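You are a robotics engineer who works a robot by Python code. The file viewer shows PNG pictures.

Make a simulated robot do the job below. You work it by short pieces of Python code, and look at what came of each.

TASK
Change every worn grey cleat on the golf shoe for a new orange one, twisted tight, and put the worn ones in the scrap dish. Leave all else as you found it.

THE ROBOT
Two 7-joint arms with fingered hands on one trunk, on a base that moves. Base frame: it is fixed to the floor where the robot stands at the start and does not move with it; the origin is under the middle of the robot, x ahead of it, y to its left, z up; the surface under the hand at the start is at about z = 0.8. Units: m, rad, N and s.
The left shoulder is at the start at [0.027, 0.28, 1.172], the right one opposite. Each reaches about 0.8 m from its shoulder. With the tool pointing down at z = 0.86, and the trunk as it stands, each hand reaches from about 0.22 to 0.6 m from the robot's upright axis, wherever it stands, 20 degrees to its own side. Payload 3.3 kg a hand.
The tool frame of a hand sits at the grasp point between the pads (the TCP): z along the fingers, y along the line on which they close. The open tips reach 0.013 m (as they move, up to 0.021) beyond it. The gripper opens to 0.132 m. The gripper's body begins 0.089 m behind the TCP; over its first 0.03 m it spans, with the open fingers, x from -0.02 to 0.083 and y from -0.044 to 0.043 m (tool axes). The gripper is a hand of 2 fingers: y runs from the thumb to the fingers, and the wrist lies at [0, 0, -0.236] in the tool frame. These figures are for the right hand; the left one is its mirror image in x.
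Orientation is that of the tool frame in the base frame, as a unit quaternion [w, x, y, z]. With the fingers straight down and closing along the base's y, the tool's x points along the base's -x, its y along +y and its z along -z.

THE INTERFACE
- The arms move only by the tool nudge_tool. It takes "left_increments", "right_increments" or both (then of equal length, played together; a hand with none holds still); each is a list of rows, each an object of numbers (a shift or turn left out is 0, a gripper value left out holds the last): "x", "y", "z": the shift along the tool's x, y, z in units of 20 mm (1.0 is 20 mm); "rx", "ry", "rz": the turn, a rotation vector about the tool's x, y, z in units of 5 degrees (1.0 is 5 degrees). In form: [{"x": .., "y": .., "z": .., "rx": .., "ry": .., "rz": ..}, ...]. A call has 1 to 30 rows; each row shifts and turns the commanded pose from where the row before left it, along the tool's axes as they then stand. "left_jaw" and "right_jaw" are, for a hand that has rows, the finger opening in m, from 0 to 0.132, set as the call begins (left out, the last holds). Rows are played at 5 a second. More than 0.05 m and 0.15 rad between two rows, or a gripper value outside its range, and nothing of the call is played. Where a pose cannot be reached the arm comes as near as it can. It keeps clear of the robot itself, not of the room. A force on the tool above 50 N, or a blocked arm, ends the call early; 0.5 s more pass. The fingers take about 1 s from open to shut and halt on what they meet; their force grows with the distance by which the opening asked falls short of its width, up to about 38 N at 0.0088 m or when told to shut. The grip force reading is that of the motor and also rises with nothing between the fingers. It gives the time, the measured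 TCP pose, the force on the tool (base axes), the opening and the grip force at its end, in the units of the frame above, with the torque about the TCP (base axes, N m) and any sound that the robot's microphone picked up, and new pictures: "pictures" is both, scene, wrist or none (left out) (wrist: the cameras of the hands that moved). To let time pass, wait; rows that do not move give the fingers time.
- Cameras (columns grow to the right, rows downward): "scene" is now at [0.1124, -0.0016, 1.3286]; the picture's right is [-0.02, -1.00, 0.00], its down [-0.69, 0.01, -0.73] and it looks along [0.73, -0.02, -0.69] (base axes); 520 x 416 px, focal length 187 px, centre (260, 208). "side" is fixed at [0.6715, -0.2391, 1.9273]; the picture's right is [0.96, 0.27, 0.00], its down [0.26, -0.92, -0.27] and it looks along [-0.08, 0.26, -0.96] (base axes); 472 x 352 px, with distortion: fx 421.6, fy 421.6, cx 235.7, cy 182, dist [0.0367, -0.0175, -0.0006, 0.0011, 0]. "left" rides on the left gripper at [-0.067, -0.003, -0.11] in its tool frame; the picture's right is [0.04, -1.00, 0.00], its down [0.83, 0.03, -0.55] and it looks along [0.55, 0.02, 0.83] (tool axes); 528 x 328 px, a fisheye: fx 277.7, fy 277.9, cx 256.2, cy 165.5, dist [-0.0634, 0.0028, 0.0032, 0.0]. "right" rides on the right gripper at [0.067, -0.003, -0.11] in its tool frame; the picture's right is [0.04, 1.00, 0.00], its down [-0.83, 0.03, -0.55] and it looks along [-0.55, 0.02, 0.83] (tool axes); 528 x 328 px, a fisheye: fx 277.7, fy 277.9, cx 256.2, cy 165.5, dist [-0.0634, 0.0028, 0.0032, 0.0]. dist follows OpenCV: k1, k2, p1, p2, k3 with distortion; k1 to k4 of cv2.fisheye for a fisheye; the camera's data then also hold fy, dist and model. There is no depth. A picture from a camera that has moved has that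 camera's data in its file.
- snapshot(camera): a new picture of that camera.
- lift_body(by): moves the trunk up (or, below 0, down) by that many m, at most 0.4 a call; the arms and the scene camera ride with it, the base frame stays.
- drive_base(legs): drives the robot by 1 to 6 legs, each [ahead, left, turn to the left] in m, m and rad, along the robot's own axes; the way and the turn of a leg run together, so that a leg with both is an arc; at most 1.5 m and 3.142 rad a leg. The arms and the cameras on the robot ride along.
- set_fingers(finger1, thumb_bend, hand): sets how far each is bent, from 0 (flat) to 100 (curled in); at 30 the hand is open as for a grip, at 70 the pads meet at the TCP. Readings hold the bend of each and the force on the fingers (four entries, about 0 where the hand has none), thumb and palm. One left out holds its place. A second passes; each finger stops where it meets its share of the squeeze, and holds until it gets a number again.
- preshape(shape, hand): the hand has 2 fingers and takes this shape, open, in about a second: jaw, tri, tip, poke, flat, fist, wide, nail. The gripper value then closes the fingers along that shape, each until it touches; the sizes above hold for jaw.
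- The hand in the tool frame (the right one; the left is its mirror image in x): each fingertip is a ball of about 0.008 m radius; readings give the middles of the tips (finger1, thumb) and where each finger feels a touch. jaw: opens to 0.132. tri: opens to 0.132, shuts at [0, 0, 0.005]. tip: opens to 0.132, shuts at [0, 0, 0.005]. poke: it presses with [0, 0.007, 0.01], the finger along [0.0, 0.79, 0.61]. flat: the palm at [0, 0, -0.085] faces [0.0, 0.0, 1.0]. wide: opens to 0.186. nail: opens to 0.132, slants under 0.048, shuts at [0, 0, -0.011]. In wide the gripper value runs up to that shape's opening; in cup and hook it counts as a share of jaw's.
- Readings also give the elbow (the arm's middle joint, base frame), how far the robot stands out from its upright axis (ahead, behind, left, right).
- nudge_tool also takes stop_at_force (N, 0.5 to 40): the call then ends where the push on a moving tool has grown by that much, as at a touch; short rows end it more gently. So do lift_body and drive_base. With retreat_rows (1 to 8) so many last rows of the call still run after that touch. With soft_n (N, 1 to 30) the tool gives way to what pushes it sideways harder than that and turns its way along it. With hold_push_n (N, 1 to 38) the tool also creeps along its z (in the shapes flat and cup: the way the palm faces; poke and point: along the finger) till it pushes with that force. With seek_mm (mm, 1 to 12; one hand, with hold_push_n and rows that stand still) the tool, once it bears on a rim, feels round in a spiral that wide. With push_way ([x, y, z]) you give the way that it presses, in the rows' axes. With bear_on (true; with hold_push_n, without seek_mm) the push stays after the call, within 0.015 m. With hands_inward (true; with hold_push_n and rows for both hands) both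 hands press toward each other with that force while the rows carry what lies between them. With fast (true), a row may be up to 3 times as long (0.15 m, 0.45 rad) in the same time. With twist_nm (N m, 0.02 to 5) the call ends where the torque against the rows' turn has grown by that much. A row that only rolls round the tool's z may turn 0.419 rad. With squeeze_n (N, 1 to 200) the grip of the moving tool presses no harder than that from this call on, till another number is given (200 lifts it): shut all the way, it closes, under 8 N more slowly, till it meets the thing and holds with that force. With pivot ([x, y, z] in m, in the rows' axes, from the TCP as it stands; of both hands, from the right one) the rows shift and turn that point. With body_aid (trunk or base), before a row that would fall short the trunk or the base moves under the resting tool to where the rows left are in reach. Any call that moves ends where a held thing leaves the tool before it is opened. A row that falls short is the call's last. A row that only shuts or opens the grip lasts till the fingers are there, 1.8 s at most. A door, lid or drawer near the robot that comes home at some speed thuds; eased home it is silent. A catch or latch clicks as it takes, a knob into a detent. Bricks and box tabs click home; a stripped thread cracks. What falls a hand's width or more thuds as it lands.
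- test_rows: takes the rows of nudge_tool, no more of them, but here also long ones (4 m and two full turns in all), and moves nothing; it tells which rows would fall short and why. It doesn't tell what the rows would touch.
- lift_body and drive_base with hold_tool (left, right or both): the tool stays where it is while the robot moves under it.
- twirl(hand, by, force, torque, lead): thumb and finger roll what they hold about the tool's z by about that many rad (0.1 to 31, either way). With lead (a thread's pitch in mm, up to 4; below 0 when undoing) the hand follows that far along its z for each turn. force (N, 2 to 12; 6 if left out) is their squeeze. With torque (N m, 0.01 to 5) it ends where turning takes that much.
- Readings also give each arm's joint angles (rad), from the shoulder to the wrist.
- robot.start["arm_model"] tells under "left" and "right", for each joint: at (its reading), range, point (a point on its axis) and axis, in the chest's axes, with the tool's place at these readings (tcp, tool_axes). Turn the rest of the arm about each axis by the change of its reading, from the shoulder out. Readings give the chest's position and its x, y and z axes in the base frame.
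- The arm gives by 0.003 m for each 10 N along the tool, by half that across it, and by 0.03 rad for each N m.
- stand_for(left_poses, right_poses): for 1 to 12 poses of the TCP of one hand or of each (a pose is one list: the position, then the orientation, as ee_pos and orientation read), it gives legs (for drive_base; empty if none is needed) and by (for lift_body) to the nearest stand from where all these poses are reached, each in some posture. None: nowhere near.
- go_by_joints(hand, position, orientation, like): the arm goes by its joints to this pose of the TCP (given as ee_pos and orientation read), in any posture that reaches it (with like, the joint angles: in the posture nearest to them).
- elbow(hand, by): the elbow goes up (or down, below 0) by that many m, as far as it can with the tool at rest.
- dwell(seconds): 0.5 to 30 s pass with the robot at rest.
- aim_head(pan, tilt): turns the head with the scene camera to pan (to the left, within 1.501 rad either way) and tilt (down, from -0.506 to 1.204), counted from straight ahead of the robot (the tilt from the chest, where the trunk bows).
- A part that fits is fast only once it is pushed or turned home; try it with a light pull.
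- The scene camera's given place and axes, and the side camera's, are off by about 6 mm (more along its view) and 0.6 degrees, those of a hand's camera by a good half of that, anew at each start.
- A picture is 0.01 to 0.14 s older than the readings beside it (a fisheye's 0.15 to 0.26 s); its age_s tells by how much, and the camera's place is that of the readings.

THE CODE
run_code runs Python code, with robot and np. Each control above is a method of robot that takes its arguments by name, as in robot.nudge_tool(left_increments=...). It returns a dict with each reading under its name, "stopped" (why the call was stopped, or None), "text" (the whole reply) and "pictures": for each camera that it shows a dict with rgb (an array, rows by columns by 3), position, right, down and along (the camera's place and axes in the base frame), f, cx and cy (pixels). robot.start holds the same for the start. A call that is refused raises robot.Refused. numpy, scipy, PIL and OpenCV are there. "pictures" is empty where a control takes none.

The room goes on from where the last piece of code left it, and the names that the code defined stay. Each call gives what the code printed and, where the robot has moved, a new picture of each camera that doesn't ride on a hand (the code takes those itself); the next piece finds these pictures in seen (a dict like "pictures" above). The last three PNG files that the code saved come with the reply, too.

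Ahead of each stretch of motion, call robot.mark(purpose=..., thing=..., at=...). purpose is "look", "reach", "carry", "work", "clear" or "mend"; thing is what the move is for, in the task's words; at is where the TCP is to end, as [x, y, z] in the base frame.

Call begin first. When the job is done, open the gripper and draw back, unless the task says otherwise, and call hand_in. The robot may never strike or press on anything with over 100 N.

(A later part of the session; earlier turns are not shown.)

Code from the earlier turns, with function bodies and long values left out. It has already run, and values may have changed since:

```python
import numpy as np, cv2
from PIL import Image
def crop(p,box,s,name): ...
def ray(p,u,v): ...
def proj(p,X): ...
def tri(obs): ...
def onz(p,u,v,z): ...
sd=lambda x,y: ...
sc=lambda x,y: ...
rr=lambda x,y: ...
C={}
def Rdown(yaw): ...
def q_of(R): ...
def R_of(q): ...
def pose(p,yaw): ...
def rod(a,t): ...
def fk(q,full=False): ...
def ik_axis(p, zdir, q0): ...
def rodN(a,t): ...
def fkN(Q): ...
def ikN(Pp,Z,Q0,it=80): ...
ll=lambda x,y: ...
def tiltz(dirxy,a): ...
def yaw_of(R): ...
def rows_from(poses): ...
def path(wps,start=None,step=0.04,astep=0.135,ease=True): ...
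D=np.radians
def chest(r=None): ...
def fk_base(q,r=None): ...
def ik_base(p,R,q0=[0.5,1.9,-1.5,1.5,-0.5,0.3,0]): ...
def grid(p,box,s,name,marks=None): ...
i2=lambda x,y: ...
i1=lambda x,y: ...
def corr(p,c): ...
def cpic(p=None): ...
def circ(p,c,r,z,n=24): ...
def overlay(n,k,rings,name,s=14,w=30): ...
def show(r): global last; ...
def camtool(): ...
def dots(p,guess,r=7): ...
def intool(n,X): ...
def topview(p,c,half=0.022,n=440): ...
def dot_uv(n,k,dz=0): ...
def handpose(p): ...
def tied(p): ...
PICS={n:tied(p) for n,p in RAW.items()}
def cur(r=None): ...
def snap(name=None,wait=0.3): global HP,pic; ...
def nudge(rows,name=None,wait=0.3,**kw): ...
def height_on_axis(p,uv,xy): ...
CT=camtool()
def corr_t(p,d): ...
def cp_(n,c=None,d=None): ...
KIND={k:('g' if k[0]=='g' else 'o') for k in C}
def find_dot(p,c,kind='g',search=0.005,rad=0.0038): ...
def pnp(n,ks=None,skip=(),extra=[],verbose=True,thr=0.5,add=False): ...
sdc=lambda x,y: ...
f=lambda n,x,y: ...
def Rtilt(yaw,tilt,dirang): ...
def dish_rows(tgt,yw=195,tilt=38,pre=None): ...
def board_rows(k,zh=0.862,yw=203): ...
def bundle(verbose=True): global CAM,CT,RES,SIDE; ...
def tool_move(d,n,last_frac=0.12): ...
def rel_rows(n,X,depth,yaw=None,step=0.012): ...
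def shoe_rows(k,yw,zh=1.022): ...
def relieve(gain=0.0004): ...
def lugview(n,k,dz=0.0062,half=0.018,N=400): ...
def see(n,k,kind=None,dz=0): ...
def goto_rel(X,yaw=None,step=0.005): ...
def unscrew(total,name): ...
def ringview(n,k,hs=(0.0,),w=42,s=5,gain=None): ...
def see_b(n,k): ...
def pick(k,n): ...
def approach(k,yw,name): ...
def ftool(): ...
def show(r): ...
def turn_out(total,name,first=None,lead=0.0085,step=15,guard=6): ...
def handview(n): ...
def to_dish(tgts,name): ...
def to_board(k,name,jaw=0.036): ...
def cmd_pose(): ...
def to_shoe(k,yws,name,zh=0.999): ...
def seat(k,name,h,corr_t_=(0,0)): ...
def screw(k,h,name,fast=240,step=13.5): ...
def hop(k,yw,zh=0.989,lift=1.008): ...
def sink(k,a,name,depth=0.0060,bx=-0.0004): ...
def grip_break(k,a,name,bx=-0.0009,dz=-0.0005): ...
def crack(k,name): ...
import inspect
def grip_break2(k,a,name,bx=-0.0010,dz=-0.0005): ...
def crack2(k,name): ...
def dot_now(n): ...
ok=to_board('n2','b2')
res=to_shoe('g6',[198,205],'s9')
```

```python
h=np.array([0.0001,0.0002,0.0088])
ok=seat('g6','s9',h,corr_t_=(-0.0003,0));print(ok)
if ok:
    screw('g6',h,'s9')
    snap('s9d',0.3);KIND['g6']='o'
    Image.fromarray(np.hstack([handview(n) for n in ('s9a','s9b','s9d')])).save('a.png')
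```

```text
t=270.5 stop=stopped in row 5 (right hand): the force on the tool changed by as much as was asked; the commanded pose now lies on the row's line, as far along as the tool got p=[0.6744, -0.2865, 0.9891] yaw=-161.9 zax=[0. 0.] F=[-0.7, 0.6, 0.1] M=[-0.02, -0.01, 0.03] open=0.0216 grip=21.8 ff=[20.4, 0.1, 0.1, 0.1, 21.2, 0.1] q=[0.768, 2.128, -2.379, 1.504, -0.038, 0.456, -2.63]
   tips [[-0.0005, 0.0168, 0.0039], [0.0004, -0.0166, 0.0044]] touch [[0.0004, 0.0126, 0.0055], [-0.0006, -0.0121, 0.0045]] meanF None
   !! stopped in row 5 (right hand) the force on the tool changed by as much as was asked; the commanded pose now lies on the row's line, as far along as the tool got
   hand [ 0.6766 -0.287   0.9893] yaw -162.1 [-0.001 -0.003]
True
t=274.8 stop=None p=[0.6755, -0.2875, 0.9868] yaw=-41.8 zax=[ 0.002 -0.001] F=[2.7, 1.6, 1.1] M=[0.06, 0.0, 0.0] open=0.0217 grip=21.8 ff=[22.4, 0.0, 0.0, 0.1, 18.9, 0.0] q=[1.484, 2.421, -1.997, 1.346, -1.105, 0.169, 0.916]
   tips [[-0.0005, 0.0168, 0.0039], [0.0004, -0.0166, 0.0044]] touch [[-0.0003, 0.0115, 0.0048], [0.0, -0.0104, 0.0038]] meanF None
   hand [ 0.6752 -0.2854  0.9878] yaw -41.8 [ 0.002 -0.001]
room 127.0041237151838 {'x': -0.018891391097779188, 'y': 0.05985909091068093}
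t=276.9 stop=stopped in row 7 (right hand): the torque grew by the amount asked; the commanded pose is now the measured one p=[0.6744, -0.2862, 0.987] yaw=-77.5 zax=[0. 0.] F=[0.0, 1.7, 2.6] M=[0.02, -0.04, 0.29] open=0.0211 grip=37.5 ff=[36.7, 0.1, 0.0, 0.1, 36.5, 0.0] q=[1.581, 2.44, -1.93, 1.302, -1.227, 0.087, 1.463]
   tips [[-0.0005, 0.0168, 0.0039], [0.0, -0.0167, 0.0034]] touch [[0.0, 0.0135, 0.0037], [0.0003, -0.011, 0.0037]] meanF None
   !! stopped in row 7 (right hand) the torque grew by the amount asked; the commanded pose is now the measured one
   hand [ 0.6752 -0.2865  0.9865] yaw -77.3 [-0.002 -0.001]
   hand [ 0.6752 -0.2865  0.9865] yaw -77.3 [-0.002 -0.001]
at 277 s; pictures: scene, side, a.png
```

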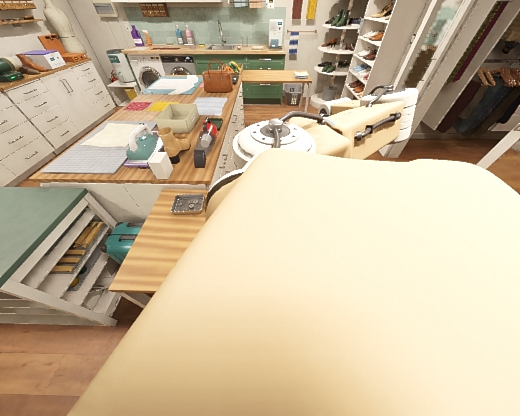

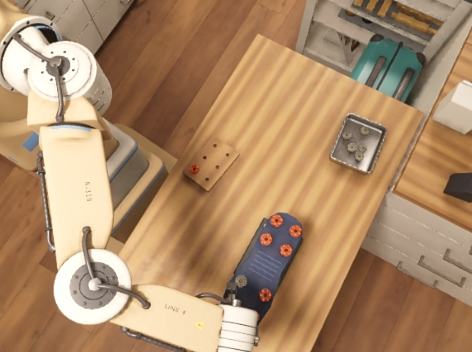

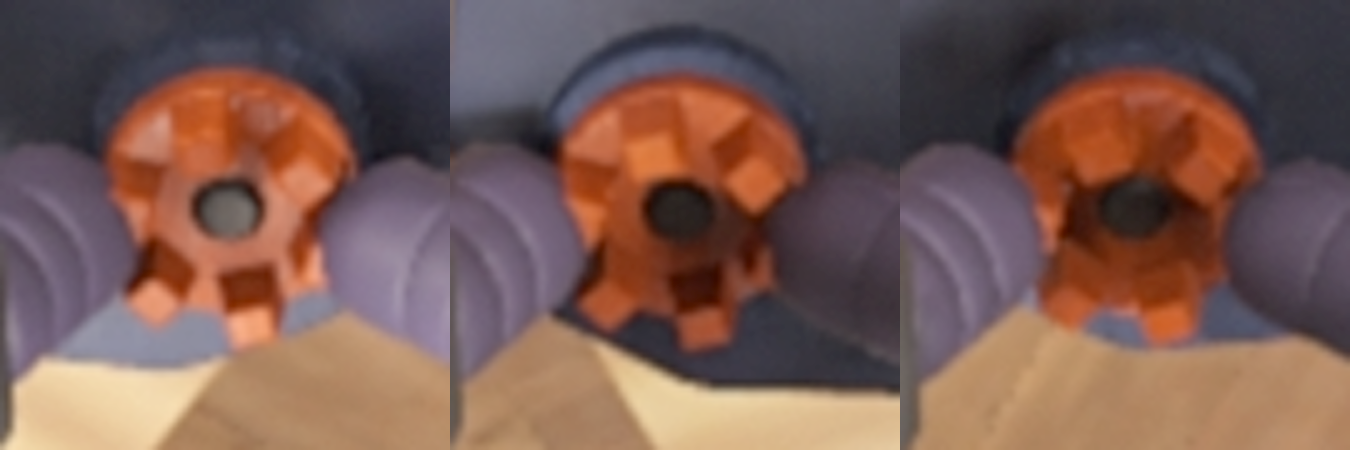

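```python
for n,p_ in PICS.items():
    if 'tcp' in p_:
        t,R=p_['tcp'];print(n,t.round(4),round(np.degrees(yaw_of(R)),1),end=' | ')
print()
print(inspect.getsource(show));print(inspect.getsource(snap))
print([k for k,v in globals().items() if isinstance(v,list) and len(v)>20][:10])
```

```text
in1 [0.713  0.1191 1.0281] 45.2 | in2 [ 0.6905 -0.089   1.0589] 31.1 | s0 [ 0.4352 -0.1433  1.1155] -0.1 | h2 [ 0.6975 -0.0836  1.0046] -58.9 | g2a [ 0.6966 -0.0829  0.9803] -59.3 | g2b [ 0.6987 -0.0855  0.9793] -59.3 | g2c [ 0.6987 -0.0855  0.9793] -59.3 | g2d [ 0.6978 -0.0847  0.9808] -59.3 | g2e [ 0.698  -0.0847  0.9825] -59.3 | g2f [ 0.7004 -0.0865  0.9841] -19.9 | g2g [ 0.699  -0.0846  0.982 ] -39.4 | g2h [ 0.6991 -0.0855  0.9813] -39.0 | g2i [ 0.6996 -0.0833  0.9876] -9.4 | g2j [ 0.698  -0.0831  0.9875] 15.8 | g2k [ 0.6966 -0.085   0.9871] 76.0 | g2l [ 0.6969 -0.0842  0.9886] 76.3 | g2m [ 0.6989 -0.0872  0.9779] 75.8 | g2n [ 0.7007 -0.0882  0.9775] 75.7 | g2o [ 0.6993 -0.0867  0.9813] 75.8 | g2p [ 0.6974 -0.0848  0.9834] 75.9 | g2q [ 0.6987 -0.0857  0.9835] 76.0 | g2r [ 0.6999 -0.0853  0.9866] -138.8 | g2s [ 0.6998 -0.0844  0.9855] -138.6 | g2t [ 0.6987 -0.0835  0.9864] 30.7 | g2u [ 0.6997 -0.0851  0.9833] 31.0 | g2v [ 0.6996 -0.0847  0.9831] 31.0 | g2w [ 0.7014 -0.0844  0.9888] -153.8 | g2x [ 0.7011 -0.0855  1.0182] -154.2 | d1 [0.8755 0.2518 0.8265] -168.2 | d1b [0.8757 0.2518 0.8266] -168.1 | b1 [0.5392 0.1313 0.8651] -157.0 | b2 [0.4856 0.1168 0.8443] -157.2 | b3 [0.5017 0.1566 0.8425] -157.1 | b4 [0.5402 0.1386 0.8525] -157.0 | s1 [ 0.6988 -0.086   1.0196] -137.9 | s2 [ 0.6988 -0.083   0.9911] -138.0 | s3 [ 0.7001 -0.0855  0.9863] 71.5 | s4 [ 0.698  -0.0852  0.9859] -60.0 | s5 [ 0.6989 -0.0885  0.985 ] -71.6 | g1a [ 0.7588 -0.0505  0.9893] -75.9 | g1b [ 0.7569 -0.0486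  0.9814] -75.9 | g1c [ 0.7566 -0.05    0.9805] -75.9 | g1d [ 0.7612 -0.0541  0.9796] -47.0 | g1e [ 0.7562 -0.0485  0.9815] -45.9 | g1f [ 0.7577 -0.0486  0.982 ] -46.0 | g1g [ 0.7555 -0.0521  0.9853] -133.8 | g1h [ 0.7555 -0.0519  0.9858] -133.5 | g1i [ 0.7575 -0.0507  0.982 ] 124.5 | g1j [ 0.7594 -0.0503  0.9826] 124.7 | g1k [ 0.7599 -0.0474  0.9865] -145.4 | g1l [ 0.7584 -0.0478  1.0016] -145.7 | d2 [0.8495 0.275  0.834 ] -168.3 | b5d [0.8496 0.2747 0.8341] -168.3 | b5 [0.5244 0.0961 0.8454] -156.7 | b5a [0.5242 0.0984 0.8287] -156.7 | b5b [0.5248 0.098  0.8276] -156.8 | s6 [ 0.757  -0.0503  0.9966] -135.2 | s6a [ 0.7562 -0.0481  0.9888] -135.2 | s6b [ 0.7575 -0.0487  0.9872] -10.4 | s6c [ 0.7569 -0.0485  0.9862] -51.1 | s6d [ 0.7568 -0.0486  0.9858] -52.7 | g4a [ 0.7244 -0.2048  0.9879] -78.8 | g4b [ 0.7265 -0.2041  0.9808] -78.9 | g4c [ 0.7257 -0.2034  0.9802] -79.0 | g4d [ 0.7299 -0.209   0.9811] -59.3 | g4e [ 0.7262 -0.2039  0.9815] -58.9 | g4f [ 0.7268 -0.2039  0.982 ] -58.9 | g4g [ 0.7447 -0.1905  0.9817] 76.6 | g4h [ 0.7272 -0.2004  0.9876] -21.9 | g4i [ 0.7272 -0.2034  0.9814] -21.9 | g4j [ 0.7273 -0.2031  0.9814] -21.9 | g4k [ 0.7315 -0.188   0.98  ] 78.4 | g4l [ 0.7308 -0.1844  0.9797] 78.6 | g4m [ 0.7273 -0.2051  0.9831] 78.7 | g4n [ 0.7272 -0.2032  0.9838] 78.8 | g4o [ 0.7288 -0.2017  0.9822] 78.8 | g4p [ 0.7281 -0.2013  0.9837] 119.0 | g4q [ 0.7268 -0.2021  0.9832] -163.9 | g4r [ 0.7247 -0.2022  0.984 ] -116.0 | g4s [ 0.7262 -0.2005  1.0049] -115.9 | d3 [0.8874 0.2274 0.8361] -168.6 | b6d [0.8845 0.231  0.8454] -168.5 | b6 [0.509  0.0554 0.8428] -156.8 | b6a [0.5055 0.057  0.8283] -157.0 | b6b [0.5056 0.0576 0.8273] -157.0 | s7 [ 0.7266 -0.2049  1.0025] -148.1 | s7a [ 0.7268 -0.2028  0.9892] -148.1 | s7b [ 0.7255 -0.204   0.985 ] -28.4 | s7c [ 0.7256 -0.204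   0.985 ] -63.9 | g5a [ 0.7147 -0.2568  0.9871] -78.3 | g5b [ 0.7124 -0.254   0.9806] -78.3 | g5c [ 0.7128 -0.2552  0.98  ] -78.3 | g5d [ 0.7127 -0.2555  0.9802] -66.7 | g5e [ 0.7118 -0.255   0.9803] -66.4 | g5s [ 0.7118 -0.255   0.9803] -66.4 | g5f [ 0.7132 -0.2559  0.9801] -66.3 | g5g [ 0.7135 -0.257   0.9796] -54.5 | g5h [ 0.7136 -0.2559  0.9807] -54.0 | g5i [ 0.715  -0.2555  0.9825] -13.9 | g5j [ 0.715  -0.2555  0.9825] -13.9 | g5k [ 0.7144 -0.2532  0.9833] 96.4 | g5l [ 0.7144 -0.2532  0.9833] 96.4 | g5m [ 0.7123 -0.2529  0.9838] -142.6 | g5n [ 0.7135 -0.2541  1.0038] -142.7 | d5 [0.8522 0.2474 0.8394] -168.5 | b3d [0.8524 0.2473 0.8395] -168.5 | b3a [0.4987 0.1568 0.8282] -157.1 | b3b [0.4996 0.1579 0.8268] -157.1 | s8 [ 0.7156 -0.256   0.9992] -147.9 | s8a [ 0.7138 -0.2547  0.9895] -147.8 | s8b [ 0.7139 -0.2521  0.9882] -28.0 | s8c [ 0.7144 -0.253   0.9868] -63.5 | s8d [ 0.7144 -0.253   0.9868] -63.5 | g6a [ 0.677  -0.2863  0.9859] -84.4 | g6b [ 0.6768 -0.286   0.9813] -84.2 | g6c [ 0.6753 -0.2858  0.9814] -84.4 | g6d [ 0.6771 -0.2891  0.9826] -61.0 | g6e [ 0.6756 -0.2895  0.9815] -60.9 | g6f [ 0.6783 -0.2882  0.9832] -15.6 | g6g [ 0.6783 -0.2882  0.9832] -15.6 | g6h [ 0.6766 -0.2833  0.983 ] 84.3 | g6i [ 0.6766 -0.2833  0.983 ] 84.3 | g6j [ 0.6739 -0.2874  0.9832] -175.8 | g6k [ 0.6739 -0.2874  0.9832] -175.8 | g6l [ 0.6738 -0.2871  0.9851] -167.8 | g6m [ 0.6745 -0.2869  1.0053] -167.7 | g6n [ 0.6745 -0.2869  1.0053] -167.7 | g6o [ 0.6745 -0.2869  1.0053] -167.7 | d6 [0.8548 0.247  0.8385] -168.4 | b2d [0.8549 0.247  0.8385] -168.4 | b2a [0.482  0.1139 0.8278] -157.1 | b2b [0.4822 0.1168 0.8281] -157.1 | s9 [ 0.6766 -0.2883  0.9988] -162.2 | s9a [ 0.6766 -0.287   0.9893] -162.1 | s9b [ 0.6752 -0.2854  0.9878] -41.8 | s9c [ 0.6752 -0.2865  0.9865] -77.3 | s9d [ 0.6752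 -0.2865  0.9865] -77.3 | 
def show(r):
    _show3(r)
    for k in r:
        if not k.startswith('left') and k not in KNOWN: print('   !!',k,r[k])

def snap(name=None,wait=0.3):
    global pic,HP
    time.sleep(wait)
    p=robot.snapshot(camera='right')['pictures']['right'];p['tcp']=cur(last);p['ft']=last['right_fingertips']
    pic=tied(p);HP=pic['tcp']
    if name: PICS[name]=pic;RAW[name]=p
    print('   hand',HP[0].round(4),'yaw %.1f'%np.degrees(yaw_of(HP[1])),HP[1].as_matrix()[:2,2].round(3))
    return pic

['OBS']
at 277 s; pictures: none, as the robot has not moved
```

```python
a=approach('g3',-68,'g3a')
if a is not None:
    Image.fromarray(pic['rgb']).resize((1056,656)).save('b.png')
    print(last["right joints allow a turn about the tool's z of"])
```

```text
t=278.1 stop=None p=[0.6743, -0.2865, 0.9855] yaw=-78.0 zax=[-0.001 -0.002] F=[0.2, 0.8, 0.1] M=[0.02, -0.03, 0.02] open=0.0362 grip=0.0 ff=[0.0, 0.0, 0.0, 0.0, 0.0, 0.0] q=[1.583, 2.44, -1.93, 1.3, -1.229, 0.084, 1.471]
   tips [[-0.0001, 0.0271, 0.0047], [0.0, -0.0263, 0.0044]] touch None meanF [0.12, 0.39, 1.12]
   hand [ 0.675  -0.2872  0.9846] yaw -78.1 [-0.001 -0.001]
t=280.2 stop=None p=[0.6696, -0.1895, 0.9869] yaw=-68.4 zax=[ 0.004 -0.001] F=[0.3, 0.4, 0.4] M=[-0.01, 0.01, -0.03] open=0.0362 grip=0.0 ff=[0.1, 0.1, 0.0, 0.1, 0.1, 0.0] q=[1.449, 2.372, -1.946, 1.719, -1.094, 0.021, 1.763]
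   tips [[-0.0001, 0.0271, 0.0047], [0.0, -0.0263, 0.0044]] touch None meanF [0.25, -0.15, -0.18]
   hand [ 0.671  -0.1891  0.9866] yaw -68.4 [ 0.005 -0.002]
see g3 [249. 144.] score 0.97 dot in tool [ 0.0001 -0.0018  0.0118] by pnp [ 0.0011 -0.0012  0.0118] DP [ -0.9  -1.4  -0.9  -0.9   0.5 -10.2]
[1.396, -5.236]
at 280 s; pictures: scene, side, b.png
```

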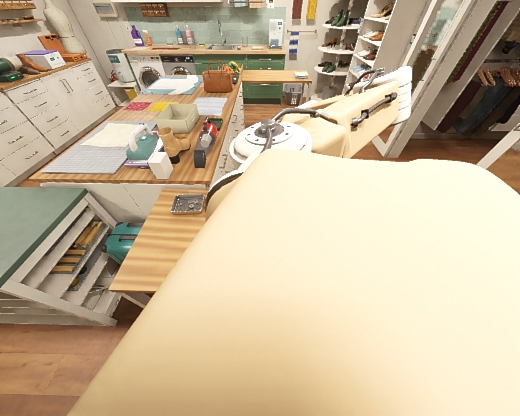

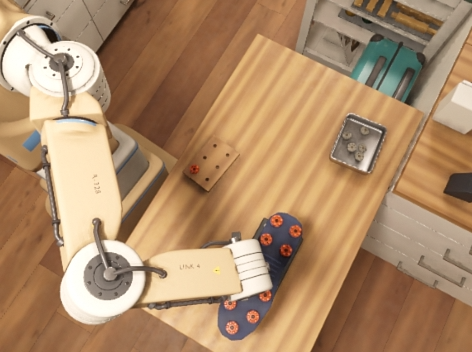

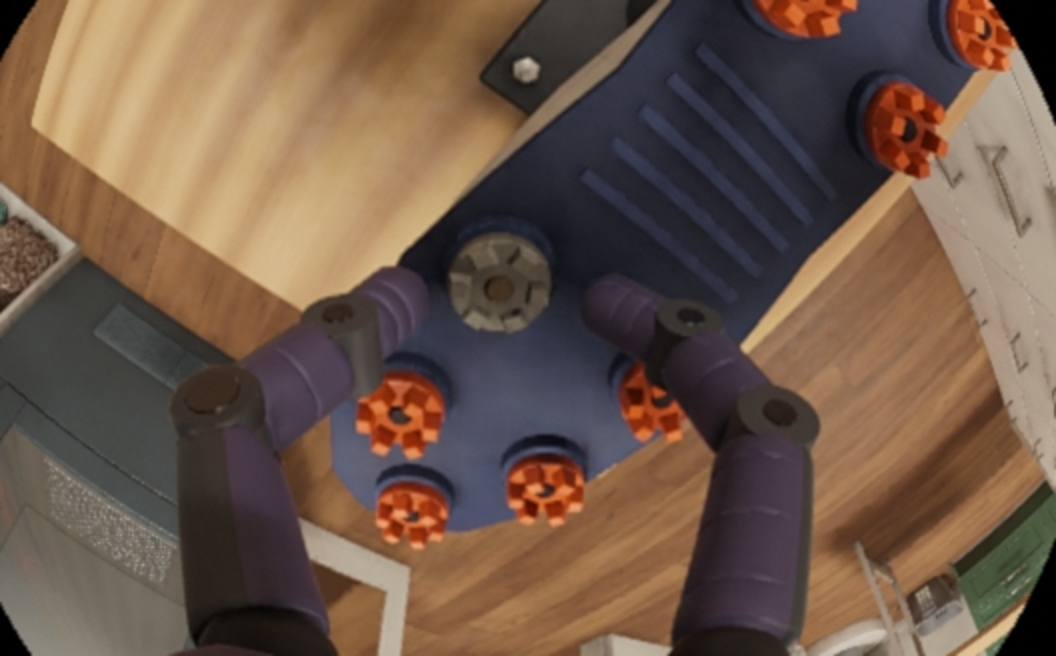

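```python
pnp('g3a',skip=['g5','g6'])
p_=cp_('g3a')
for k in ('o3','g5','g6','g3'):
    uv,s=find_dot(p_,C[k],KIND[k]);print(k,uv.round(1),round(s,2),height_on_axis(p_,uv,C[k][:2]))
a=see('g3a','g3')
a=sink('g3',a,'g3b',depth=0.0062,bx=-0.0006)
```

```text
pnp [-0.1 -0.9 -0.6  0.  -0.2 -3. ] {'g1': ([1.5, -1.5], 0.52), 'o2': ([-0.9, 0.6], 0.63), 'g3': ([0.4, -0.4], 0.97), 'o3': ([-0.4, 1.7], 0.59)}
o3 [199.7 207.9] 0.59 (np.float64(0.9767347515146227), np.float64(0.00018715975279819325))
g5 [271.  243.6] 0.48 (np.float64(0.9750580003731424), np.float64(0.0005136875949317295))
g6 [203.9 256.8] 0.46 (np.float64(0.9760812627199095), np.float64(0.0010585913365991346))
g3 [249.  144.2] 0.97 (np.float64(0.9760919274975132), np.float64(7.404093864031538e-05))
see g3 [249. 144.] score 0.97 dot in tool [ 0.0001 -0.0018  0.0118] by pnp [ 0.0011 -0.0012  0.0118] DP [ -0.9  -1.4  -0.9  -0.9   0.5 -10.2]
t=281.1 stop=None p=[0.667, -0.1908, 0.9799] yaw=-68.4 zax=[ 0.004 -0.001] F=[1.1, 1.0, 0.3] M=[0.01, -0.01, 0.04] open=0.0362 grip=0.1 ff=[0.0, 0.0, 0.1, 0.0, 0.0, 0.0] q=[1.461, 2.375, -1.97, 1.719, -1.08, 0.01, 1.759]
   tips [[-0.0001, 0.0271, 0.0047], [0.0, -0.0263, 0.0044]] touch None meanF [0.02, 0.28, 0.1]
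   hand [ 0.6672 -0.1899  0.9806] yaw -68.4 [0.001 0.   ]
see g3 [256.1 150.7] score 0.96 dot in tool [0.0005 0.0017 0.0048] by pnp [0.0022 0.0028 0.0048] DP [ -2.7  -1.5   0.    1.1  -0.8 -11.5]
at 281 s; pictures: scene, side, a.png
```

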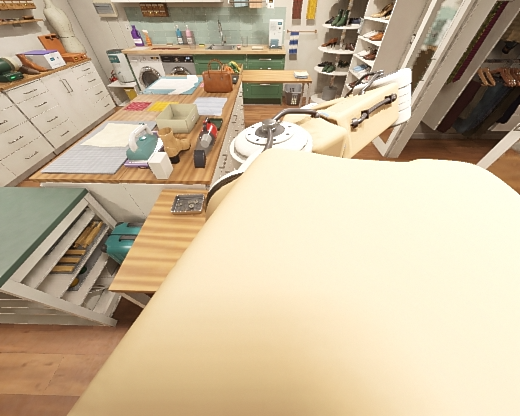

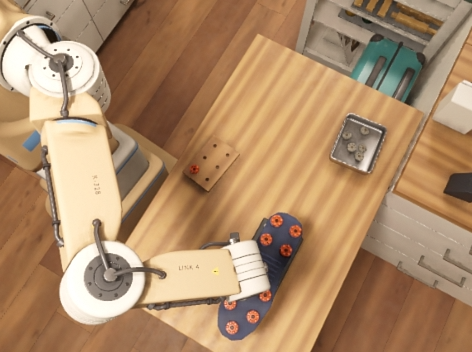

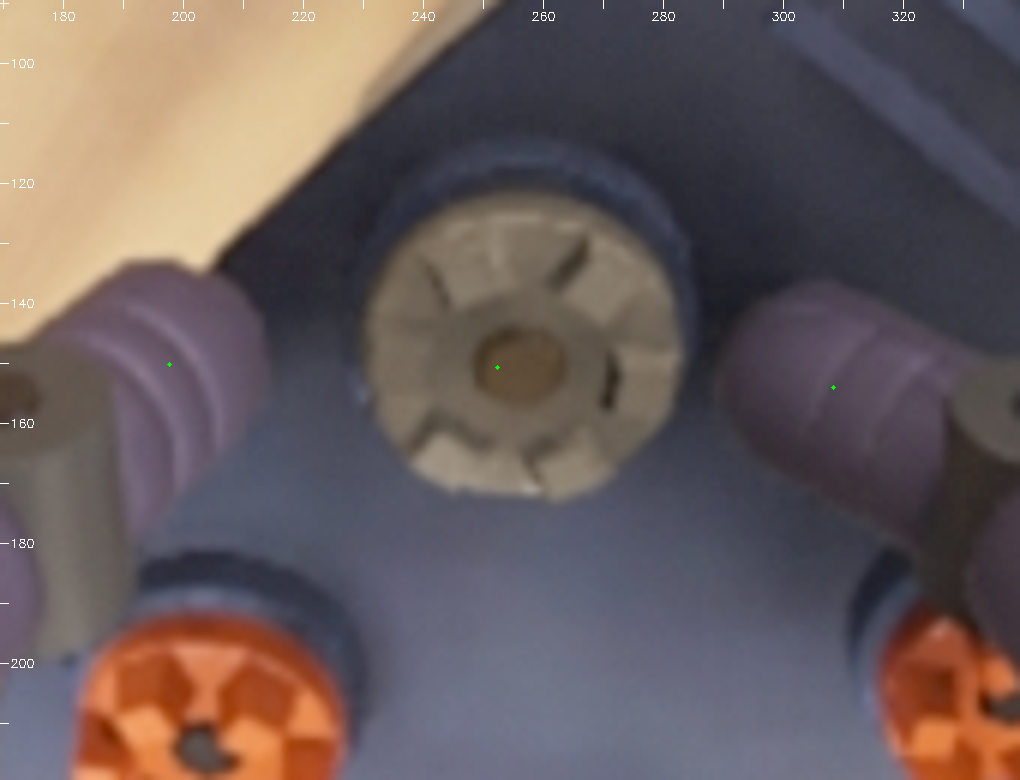

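```python
a2=grip_break2('g3',a*np.array([1,0.8,1]),'g3',bx=-0.0010,dz=-0.0012)
```

```text
t=282.4 stop=None p=[0.667, -0.1885, 0.9818] yaw=-68.4 zax=[0.001 0.002] F=[-0.1, -0.6, 0.0] M=[-0.04, 0.05, 0.15] open=0.0218 grip=38.0 ff=[34.1, 0.1, 0.1, 0.0, 33.7, 0.1] q=[1.457, 2.372, -1.965, 1.724, -1.086, 0.01, 1.763]
   tips [[-0.0001, 0.0173, 0.0049], [-0.0004, -0.0168, 0.0032]] touch [[-0.0007, 0.0144, 0.0044], [0.0007, -0.0119, 0.0051]] meanF [-0.35, -0.06, 0.06]
   hand [ 0.6685 -0.189   0.9825] yaw -68.3 [ 0.002 -0.002]
ftool [ 0.1 -0.3 -0.1]
see g3 [252.2 152.4] score 0.95 dot in tool [-0.001  -0.0001  0.0056] by pnp [0.0007 0.0006 0.0056] DP [-1.4 -0.8  1.1  1.5 -0.7 -8.5]
t=283.8 stop=None p=[0.6666, -0.1907, 0.9843] yaw=-45.6 zax=[ 0.003 -0.003] F=[1.3, -4.5, 4.4] M=[0.02, -0.23, -0.29] open=0.0219 grip=37.6 ff=[31.2, 0.1, 0.0, 0.0, 33.1, 0.1] q=[1.381, 2.351, -1.979, 1.735, -1.009, 0.042, 1.398]
   tips [[0.0006, 0.0169, 0.0044], [0.0, -0.0144, 0.002]] touch [[-0.0009, 0.0148, 0.0106], [0.0003, -0.0095, 0.0036]] meanF None
   hand [ 0.6699 -0.1906  0.9835] yaw -45.6 [ 0.006 -0.005]
t=284.9 stop=None p=[0.668, -0.192, 0.9828] yaw=-45.3 zax=[-0.002 -0.006] F=[0.8, -1.5, 5.0] M=[-0.06, 0.01, -0.09] open=0.0206 grip=11.9 ff=[10.5, 0.0, 0.0, 0.0, 13.8, 0.0] q=[1.375, 2.344, -1.977, 1.73, -1.014, 0.049, 1.395]
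   tips [[0.0006, 0.0169, 0.0044], [-0.0006, -0.0163, 0.0028]] touch [[-0.0008, 0.0148, 0.0096], [-0.0001, -0.0108, 0.0064]] meanF [1.44, -2.85, 5.3]
   hand [ 0.6695 -0.1901  0.983 ] yaw -45.2 [-0.002 -0.005]
ftool [-3.  -1.  -5.3]
see g3 [253.4 148.3] score 0.94 dot in tool [-0.0003  0.0004  0.0085] by pnp [-0.0008  0.0009  0.0085] DP [ 1.6 -1.3 -1.2 -0.9  0.  -0.9]
at 285 s; pictures: scene, side, b.png, a.png
```

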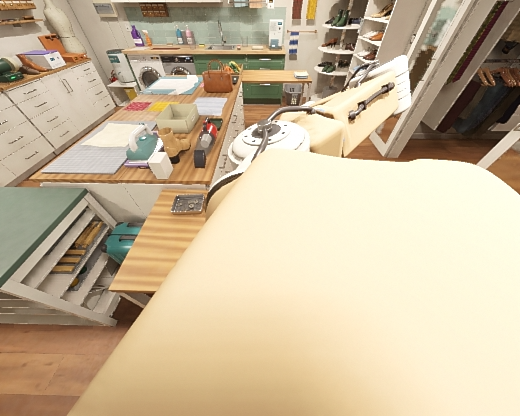

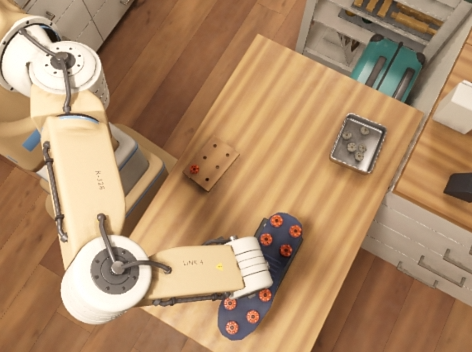

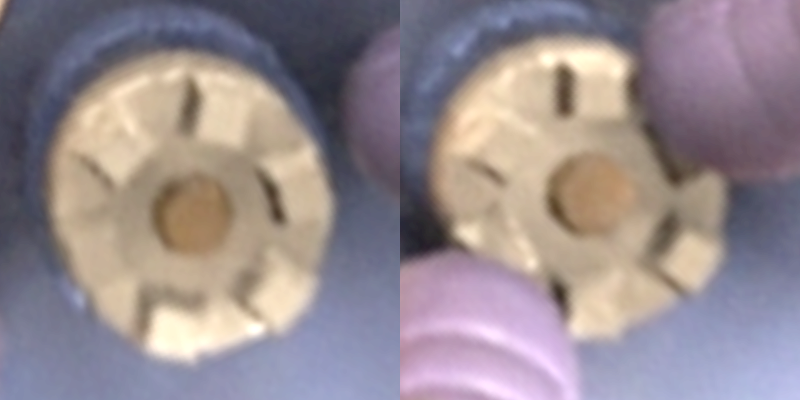

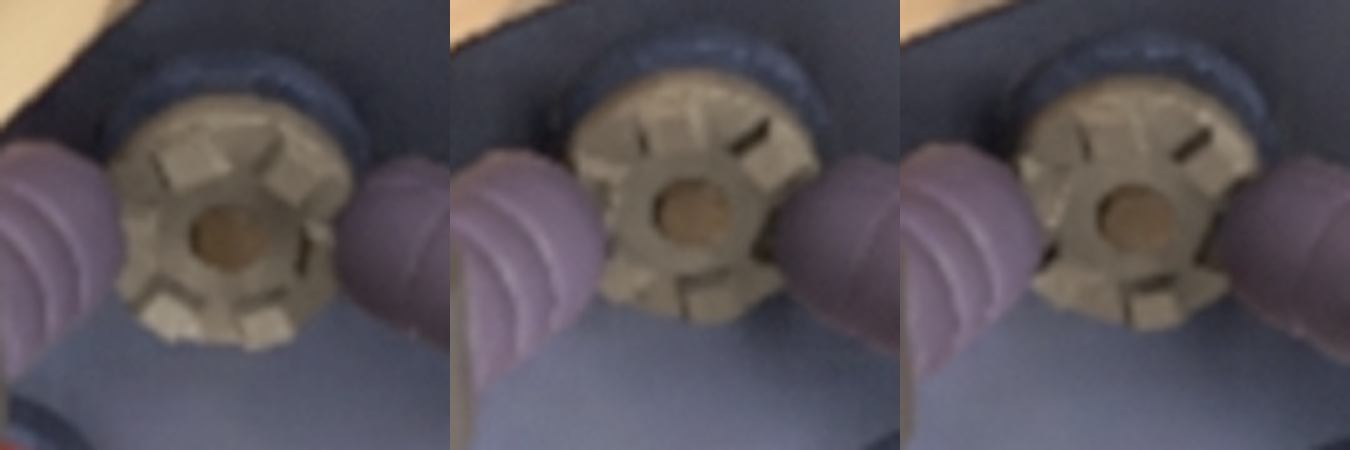

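```python
nudge([{},{}],name='g3f',right_jaw=0.0,squeeze_n=200,wait=0)
print('ftool',ftool().round(1))
if last['right_grip_force']>28:
    nudge([dict(rz=-0.7,x=0.02),dict(rz=-0.9,x=0.02),dict(rz=-0.9)],name='g3g',wait=0)
    print('ftool',ftool().round(1))
    nudge([{},{},{}],name='g3h',right_jaw=0.0,squeeze_n=11)
    print('ftool',ftool().round(1));a=see('g3h','g3')
    Image.fromarray(np.hstack([lugview(n,'g3',0.001) for n in ('g3b','g3e','g3h')])).save('b.png')
    Image.fromarray(np.hstack([handview(n) for n in ('g3e','g3g','g3h')])).save('a.png')
    print(last["right joints allow a turn about the tool's z of"])
```

```text
t=285.6 stop=None p=[0.6677, -0.1921, 0.9829] yaw=-44.9 zax=[ 0.001 -0.003] F=[0.7, -2.2, 4.9] M=[0.06, -0.08, -0.04] open=0.0209 grip=37.6 ff=[33.3, 0.0, 0.1, 0.0, 35.6, 0.0] q=[1.377, 2.347, -1.977, 1.731, -1.011, 0.051, 1.389]
   tips [[0.0006, 0.0169, 0.0044], [0.0006, -0.0152, 0.0031]] touch [[-0.0017, 0.0148, 0.0127], [0.0001, -0.0096, 0.0049]] meanF [0.25, -1.99, 5.02]
   hand [ 0.668  -0.1894  0.984 ] yaw -45.0 [ 0.001 -0.004]
ftool [-1.6 -1.2 -5. ]
t=286.7 stop=None p=[0.6676, -0.1905, 0.9854] yaw=-32.5 zax=[0.001 0.002] F=[2.1, -5.5, 8.1] M=[-0.05, -0.02, -0.05] open=0.0203 grip=24.7 ff=[27.9, 0.0, 0.1, 0.0, 30.1, 0.0] q=[1.333, 2.34, -1.981, 1.744, -0.967, 0.066, 1.19]
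   tips [[0.0004, 0.0148, 0.0045], [0.0006, -0.0152, 0.0031]] touch [[0.0008, 0.0127, 0.0067], [0.0004, -0.0108, 0.0056]] meanF None
   hand [ 0.6676 -0.1902  0.9858] yaw -32.5 [ 0.002 -0.001]
ftool [-4.7 -3.5 -8.1]
t=287.6 stop=None p=[0.6669, -0.189, 0.9849] yaw=-32.4 zax=[ 0.003 -0.005] F=[1.3, -2.6, 9.4] M=[-0.09, 0.04, -0.01] open=0.0208 grip=5.4 ff=[4.5, 0.1, 0.0, 0.1, 7.7, 0.1] q=[1.332, 2.339, -1.979, 1.749, -0.969, 0.061, 1.196]
   tips [[0.0004, 0.0148, 0.0045], [0.0004, -0.0173, 0.0046]] touch [[0.0, 0.0104, 0.0061], [0.0002, -0.0123, 0.0068]] meanF [2.66, -3.76, 9.22]
   hand [ 0.6672 -0.1867  0.9846] yaw -32.4 [ 0.004 -0.004]
ftool [-4.3 -1.8 -9.2]
see g3 [250.7 147.8] score 0.94 dot in tool [-0.0013 -0.0009  0.0105] by pnp [-0.0023 -0.0007  0.0105] DP [-0.4 -1.2 -1.6 -0.3 -0.8  3.2]
[1.92, -4.538]
at 288 s; pictures: scene, side, b.png, a.png
```

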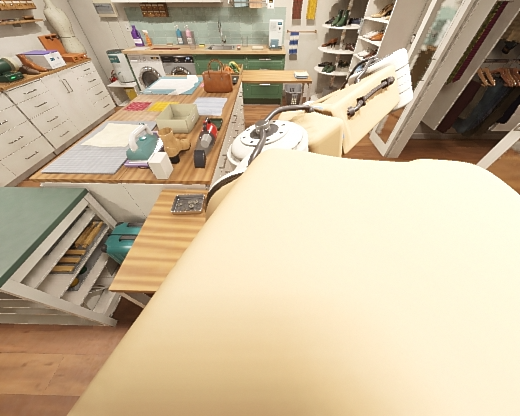

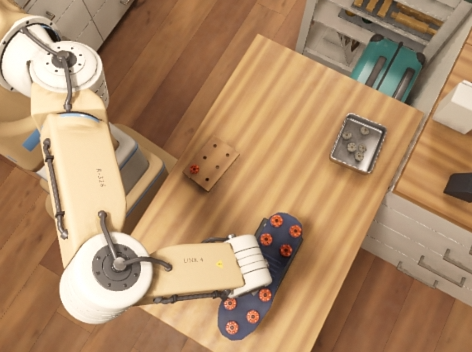

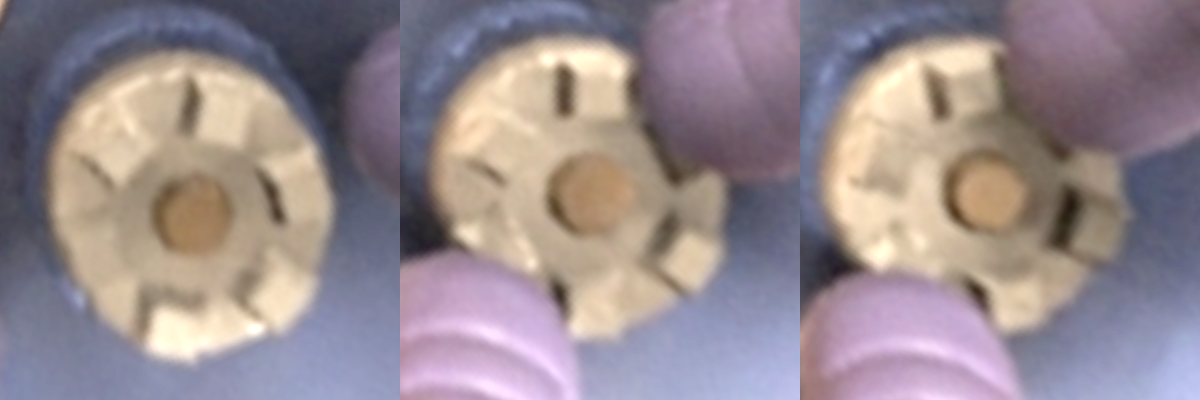

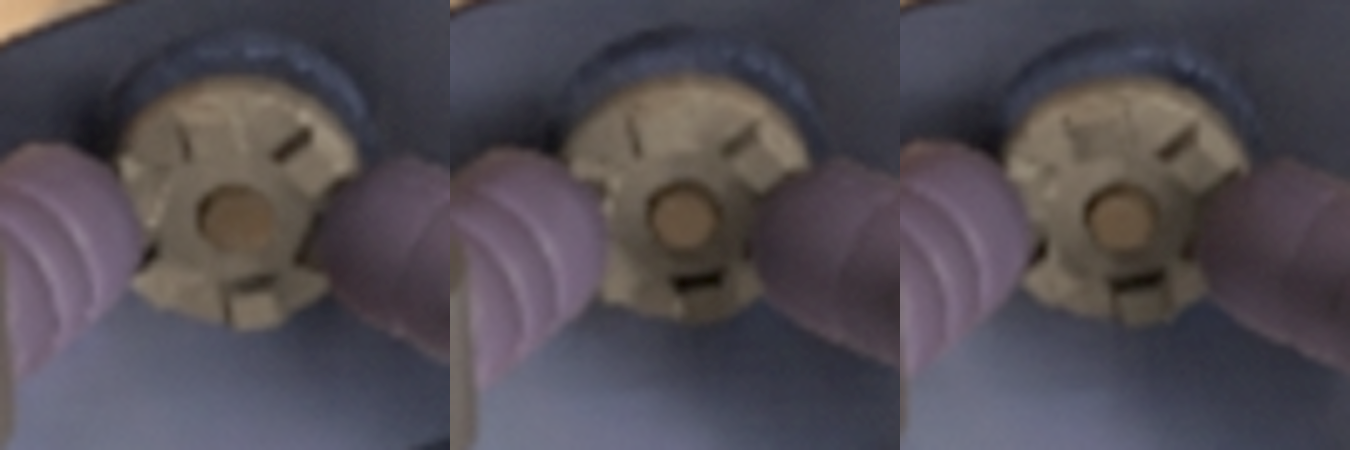

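```python
pc,Rc=cmd_pose();print(pc,np.degrees(yaw_of(Rc)))
t,R=cp_('g3h')['tcp'];print(t,cur()[0])
tgt=np.r_[C['g3'][:2],0.9816]
robot.mark(purpose='mend',thing='worn grey cleat: grip it lower',at=[float(v) for v in tgt])
rows=[{},{}]+path([(tgt,Rdown(D(-46)))],start=(pc,Rc),step=0.005,ease=False)+[{},{}]
print(rows)
nudge(rows,name='g3i',right_jaw=0.032)
a=see('g3i','g3',dz=0.0002)
grid(pic,(170,90,340,220),6,'a.png',proj(CT,[[0,0,0.0056]]+last['right_fingertips']))
```

```text
[ 0.66648729 -0.18764133  0.98305115] -32.40179090383233
[ 0.66693201 -0.18793421  0.98621673] [ 0.66723607 -0.18665041  0.98458553]
[{}, {}, {'x': -0.07334434963860702, 'y': -0.01773279011519564, 'z': 0.03672289630398068, 'rx': -0.0010793738164057425, 'ry': 0.03386875573664298, 'rz': 1.3598021701920637}, {'x': -0.07503605164060191, 'y': -0.0089221015498427, 'z': 0.0365021046003645, 'rx': -0.0010793738164057475, 'ry': 0.033868755736643, 'rz': 1.359802170192065}, {}, {}]
t=290.4 stop=None p=[0.6682, -0.1889, 0.9814] yaw=-46.2 zax=[-0.006  0.002] F=[-0.8, -1.1, -1.3] M=[0.0, -0.03, 0.06] open=0.0321 grip=0.1 ff=[0.0, 0.1, 0.0, 0.1, 0.0, 0.0] q=[1.377, 2.339, -1.991, 1.719, -0.997, 0.059, 1.407]
   tips [[-0.0001, 0.0243, 0.0046], [0.0002, -0.0237, 0.0043]] touch None meanF [-0.26, -0.06, -0.12]
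   hand [ 0.6691 -0.1882  0.9807] yaw -46.3 [-0.003  0.001]
see g3 [251.6 151.1] score 0.95 dot in tool [ 0.0001 -0.0004  0.0049] by pnp [-0.0006 -0.0005  0.0049] DP [-0.3 -1.  -0.2 -1.3  0.9 -3.9]
at 290 s; pictures: scene, side, a.png
```

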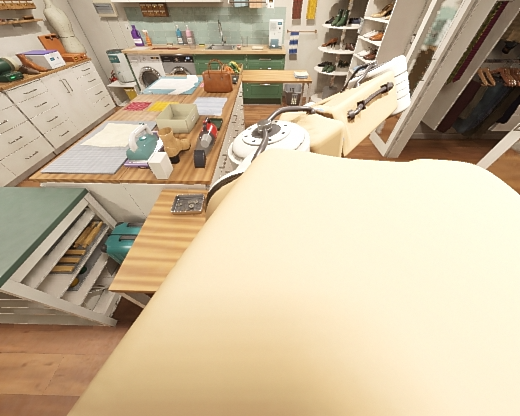

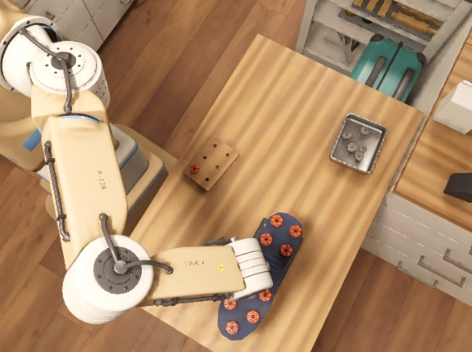

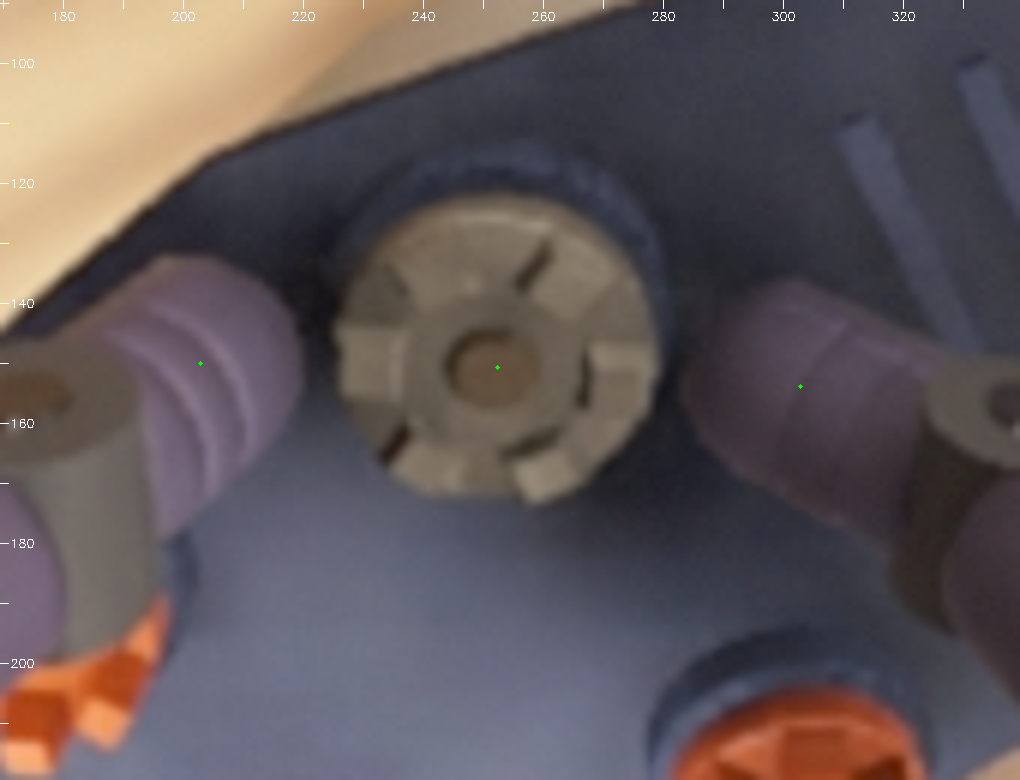

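```python
nudge([dict(x=0.0004/0.02,y=-0.0005/0.02,z=-0.0004/0.02),{},{},{}],name='g3j',right_jaw=0.0,squeeze_n=11,wait=0)
print('ftool',ftool().round(1));a=see('g3j','g3',dz=0.0002)
if last['right_grip_force']>8 and abs(a[0])<0.002:
    robot.mark(purpose='work',thing='worn grey cleat: unscrew it',at=[float(C['g3'][0]),float(C['g3'][1]),0.983])
    uv=turn_out(130,'g3k',step=10,guard=12,lead=0.006)
    snap('g3l',0.3);a=see('g3l','g3',dz=0.0013)
    print(last["right joints allow a turn about the tool's z of"],cmd_pose()[0])
    Image.fromarray(np.hstack([handview(n) for n in ('g3i','g3j','g3l')])).save('a.png')
```

```text
t=291.6 stop=None p=[0.668, -0.1891, 0.9814] yaw=-46.2 zax=[-0.003  0.003] F=[1.9, 0.2, -0.8] M=[0.02, 0.03, 0.02] open=0.0233 grip=11.2 ff=[9.2, 0.0, 0.1, 0.0, 8.5, 0.0] q=[1.375, 2.342, -1.991, 1.723, -0.997, 0.058, 1.407]
   tips [[0.0009, 0.019, 0.0056], [0.0004, -0.0181, 0.0042]] touch [[0.0007, 0.0146, 0.0052], [0.0008, -0.012, 0.0045]] meanF [0.95, -0.27, 0.02]
   hand [ 0.6688 -0.1883  0.9807] yaw -46.2 [-0.003  0.001]
ftool [-0.9  0.5 -0. ]
see g3 [252.4 151.3] score 0.96 dot in tool [-0.0002 -0.      0.0054] by pnp [-0.0007  0.0004  0.0054] DP [-0.3 -1.6 -0.7 -1.6  0.9 -6.4]
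t=294.8 stop=None p=[0.6686, -0.1882, 0.9824] yaw=84.2 zax=[-0.007  0.01 ] F=[1.0, 3.9, -0.6] M=[0.02, -0.02, -0.03] open=0.0228 grip=10.9 ff=[8.5, 0.1, 0.0, 0.0, 9.6, 0.1] q=[0.972, 2.22, -2.061, 1.768, -0.545, 0.192, -0.684]
   tips [[0.0009, 0.019, 0.0056], [0.0004, -0.0181, 0.0042]] touch [[-0.0014, 0.0131, 0.0046], [0.001, -0.0113, 0.0041]] meanF None
   hand [ 0.6698 -0.1897  0.983 ] yaw 84.2 [-0.005  0.009]
ftool [-4.  -0.6  0.6]
dot [252.8 152.8] 0.96
   hand [ 0.6698 -0.1897  0.983 ] yaw 84.2 [-0.005  0.009]
see g3 [252.8 153. ] score 0.96 dot in tool [-0.0013  0.0002  0.0055] by pnp [-0.001   0.0006  0.0055] DP [ 1.3  0.7  0.4 -0.9  0.4 22.7]
[4.014, -2.618] [ 0.66803897 -0.18944493  0.98340269]
at 295 s; pictures: scene, side, a.png
```

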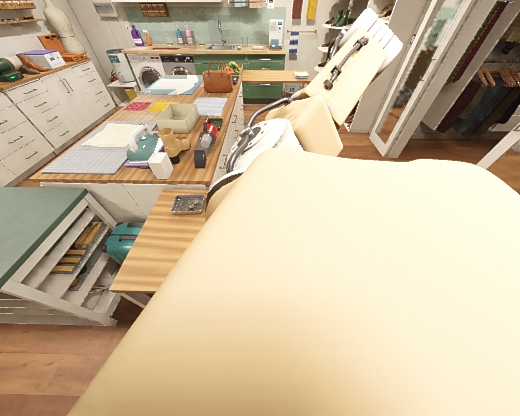

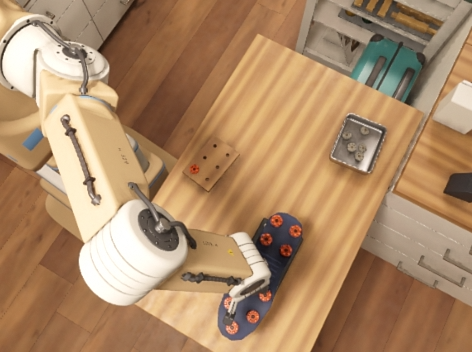

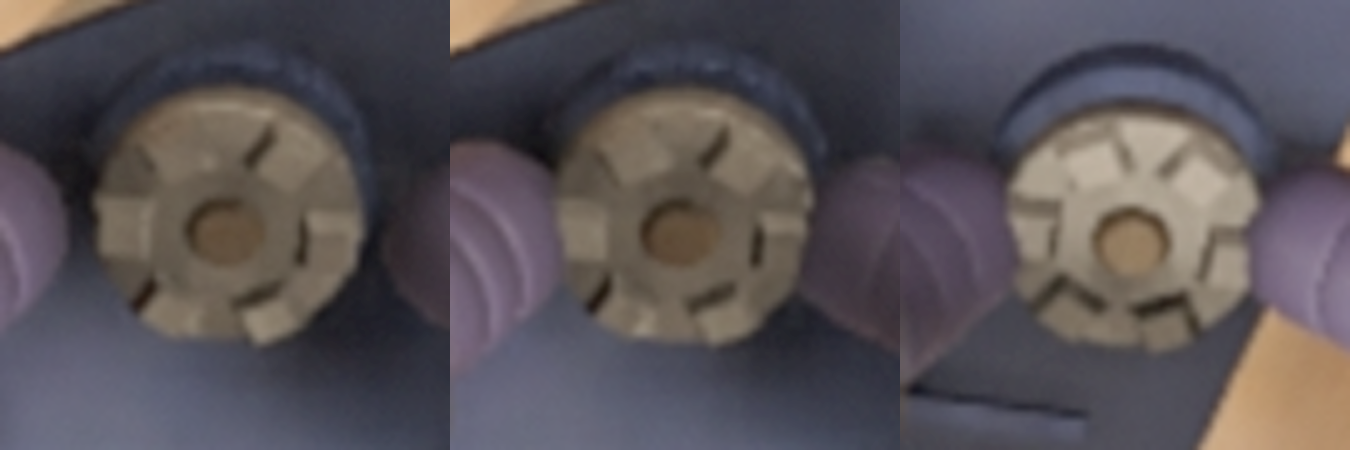

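```python
uv=turn_out(132,'g3m',step=10,guard=12,lead=0.0085)
if last['stopped'] is None and last['right_grip_force']>8:
    robot.mark(purpose='carry',thing='worn grey cleat: lift it out of the socket',at=[float(C['g3'][0]),float(C['g3'][1]),1.003])
    r0=relieve(0.00025)
    nudge([dict(z=-0.05,**r0),dict(z=-0.1)]+[dict(z=-0.2)]*4,stop_at_force=4,name='g3n')
    grid(pic,(170,70,340,220),6,'b.png',proj(CT,[[0,0,0.0056]]+last['right_fingertips']))
Image.fromarray(np.hstack([handview(n) for n in ('g3l','g3m','g3n') if n in PICS])).save('a.png')
```

```text
t=297.9 stop=None p=[0.6676, -0.1906, 0.9834] yaw=-144.0 zax=[-0.003  0.001] F=[0.1, 1.7, -0.4] M=[-0.01, -0.02, 0.0] open=0.0227 grip=9.3 ff=[9.1, 0.0, 0.0, 0.0, 10.3, 0.0] q=[0.518, 2.11, -2.021, 1.803, -0.12, 0.234, -2.793]
   tips [[-0.0004, 0.0168, 0.0047], [-0.0001, -0.0191, 0.0038]] touch [[-0.0017, 0.0113, 0.0051], [0.0004, -0.0126, 0.0038]] meanF None
   hand [ 0.6684 -0.1893  0.9839] yaw -143.9 [-0.003 -0.001]
ftool [ 1.1 -1.3  0.4]
dot [249.9 151.7] 0.87
t=299.5 stop=None p=[0.669, -0.1877, 1.0032] yaw=-144.3 zax=[0.002 0.001] F=[-0.1, 0.1, 0.0] M=[-0.05, 0.01, 0.0] open=0.0223 grip=4.6 ff=[3.9, 0.0, 0.1, 0.0, 3.9, 0.0] q=[0.48, 2.169, -1.965, 1.84, -0.145, 0.257, -2.791]
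   tips [[-0.0001, 0.0189, 0.0049], [0.0, -0.0192, 0.0056]] touch [[-0.0012, 0.0131, 0.0054], [0.0009, -0.0133, 0.0054]] meanF None
   hand [ 0.6694 -0.1886  1.003 ] yaw -144.3 [0.    0.001]
at 300 s; pictures: scene, side, b.png, a.png
```

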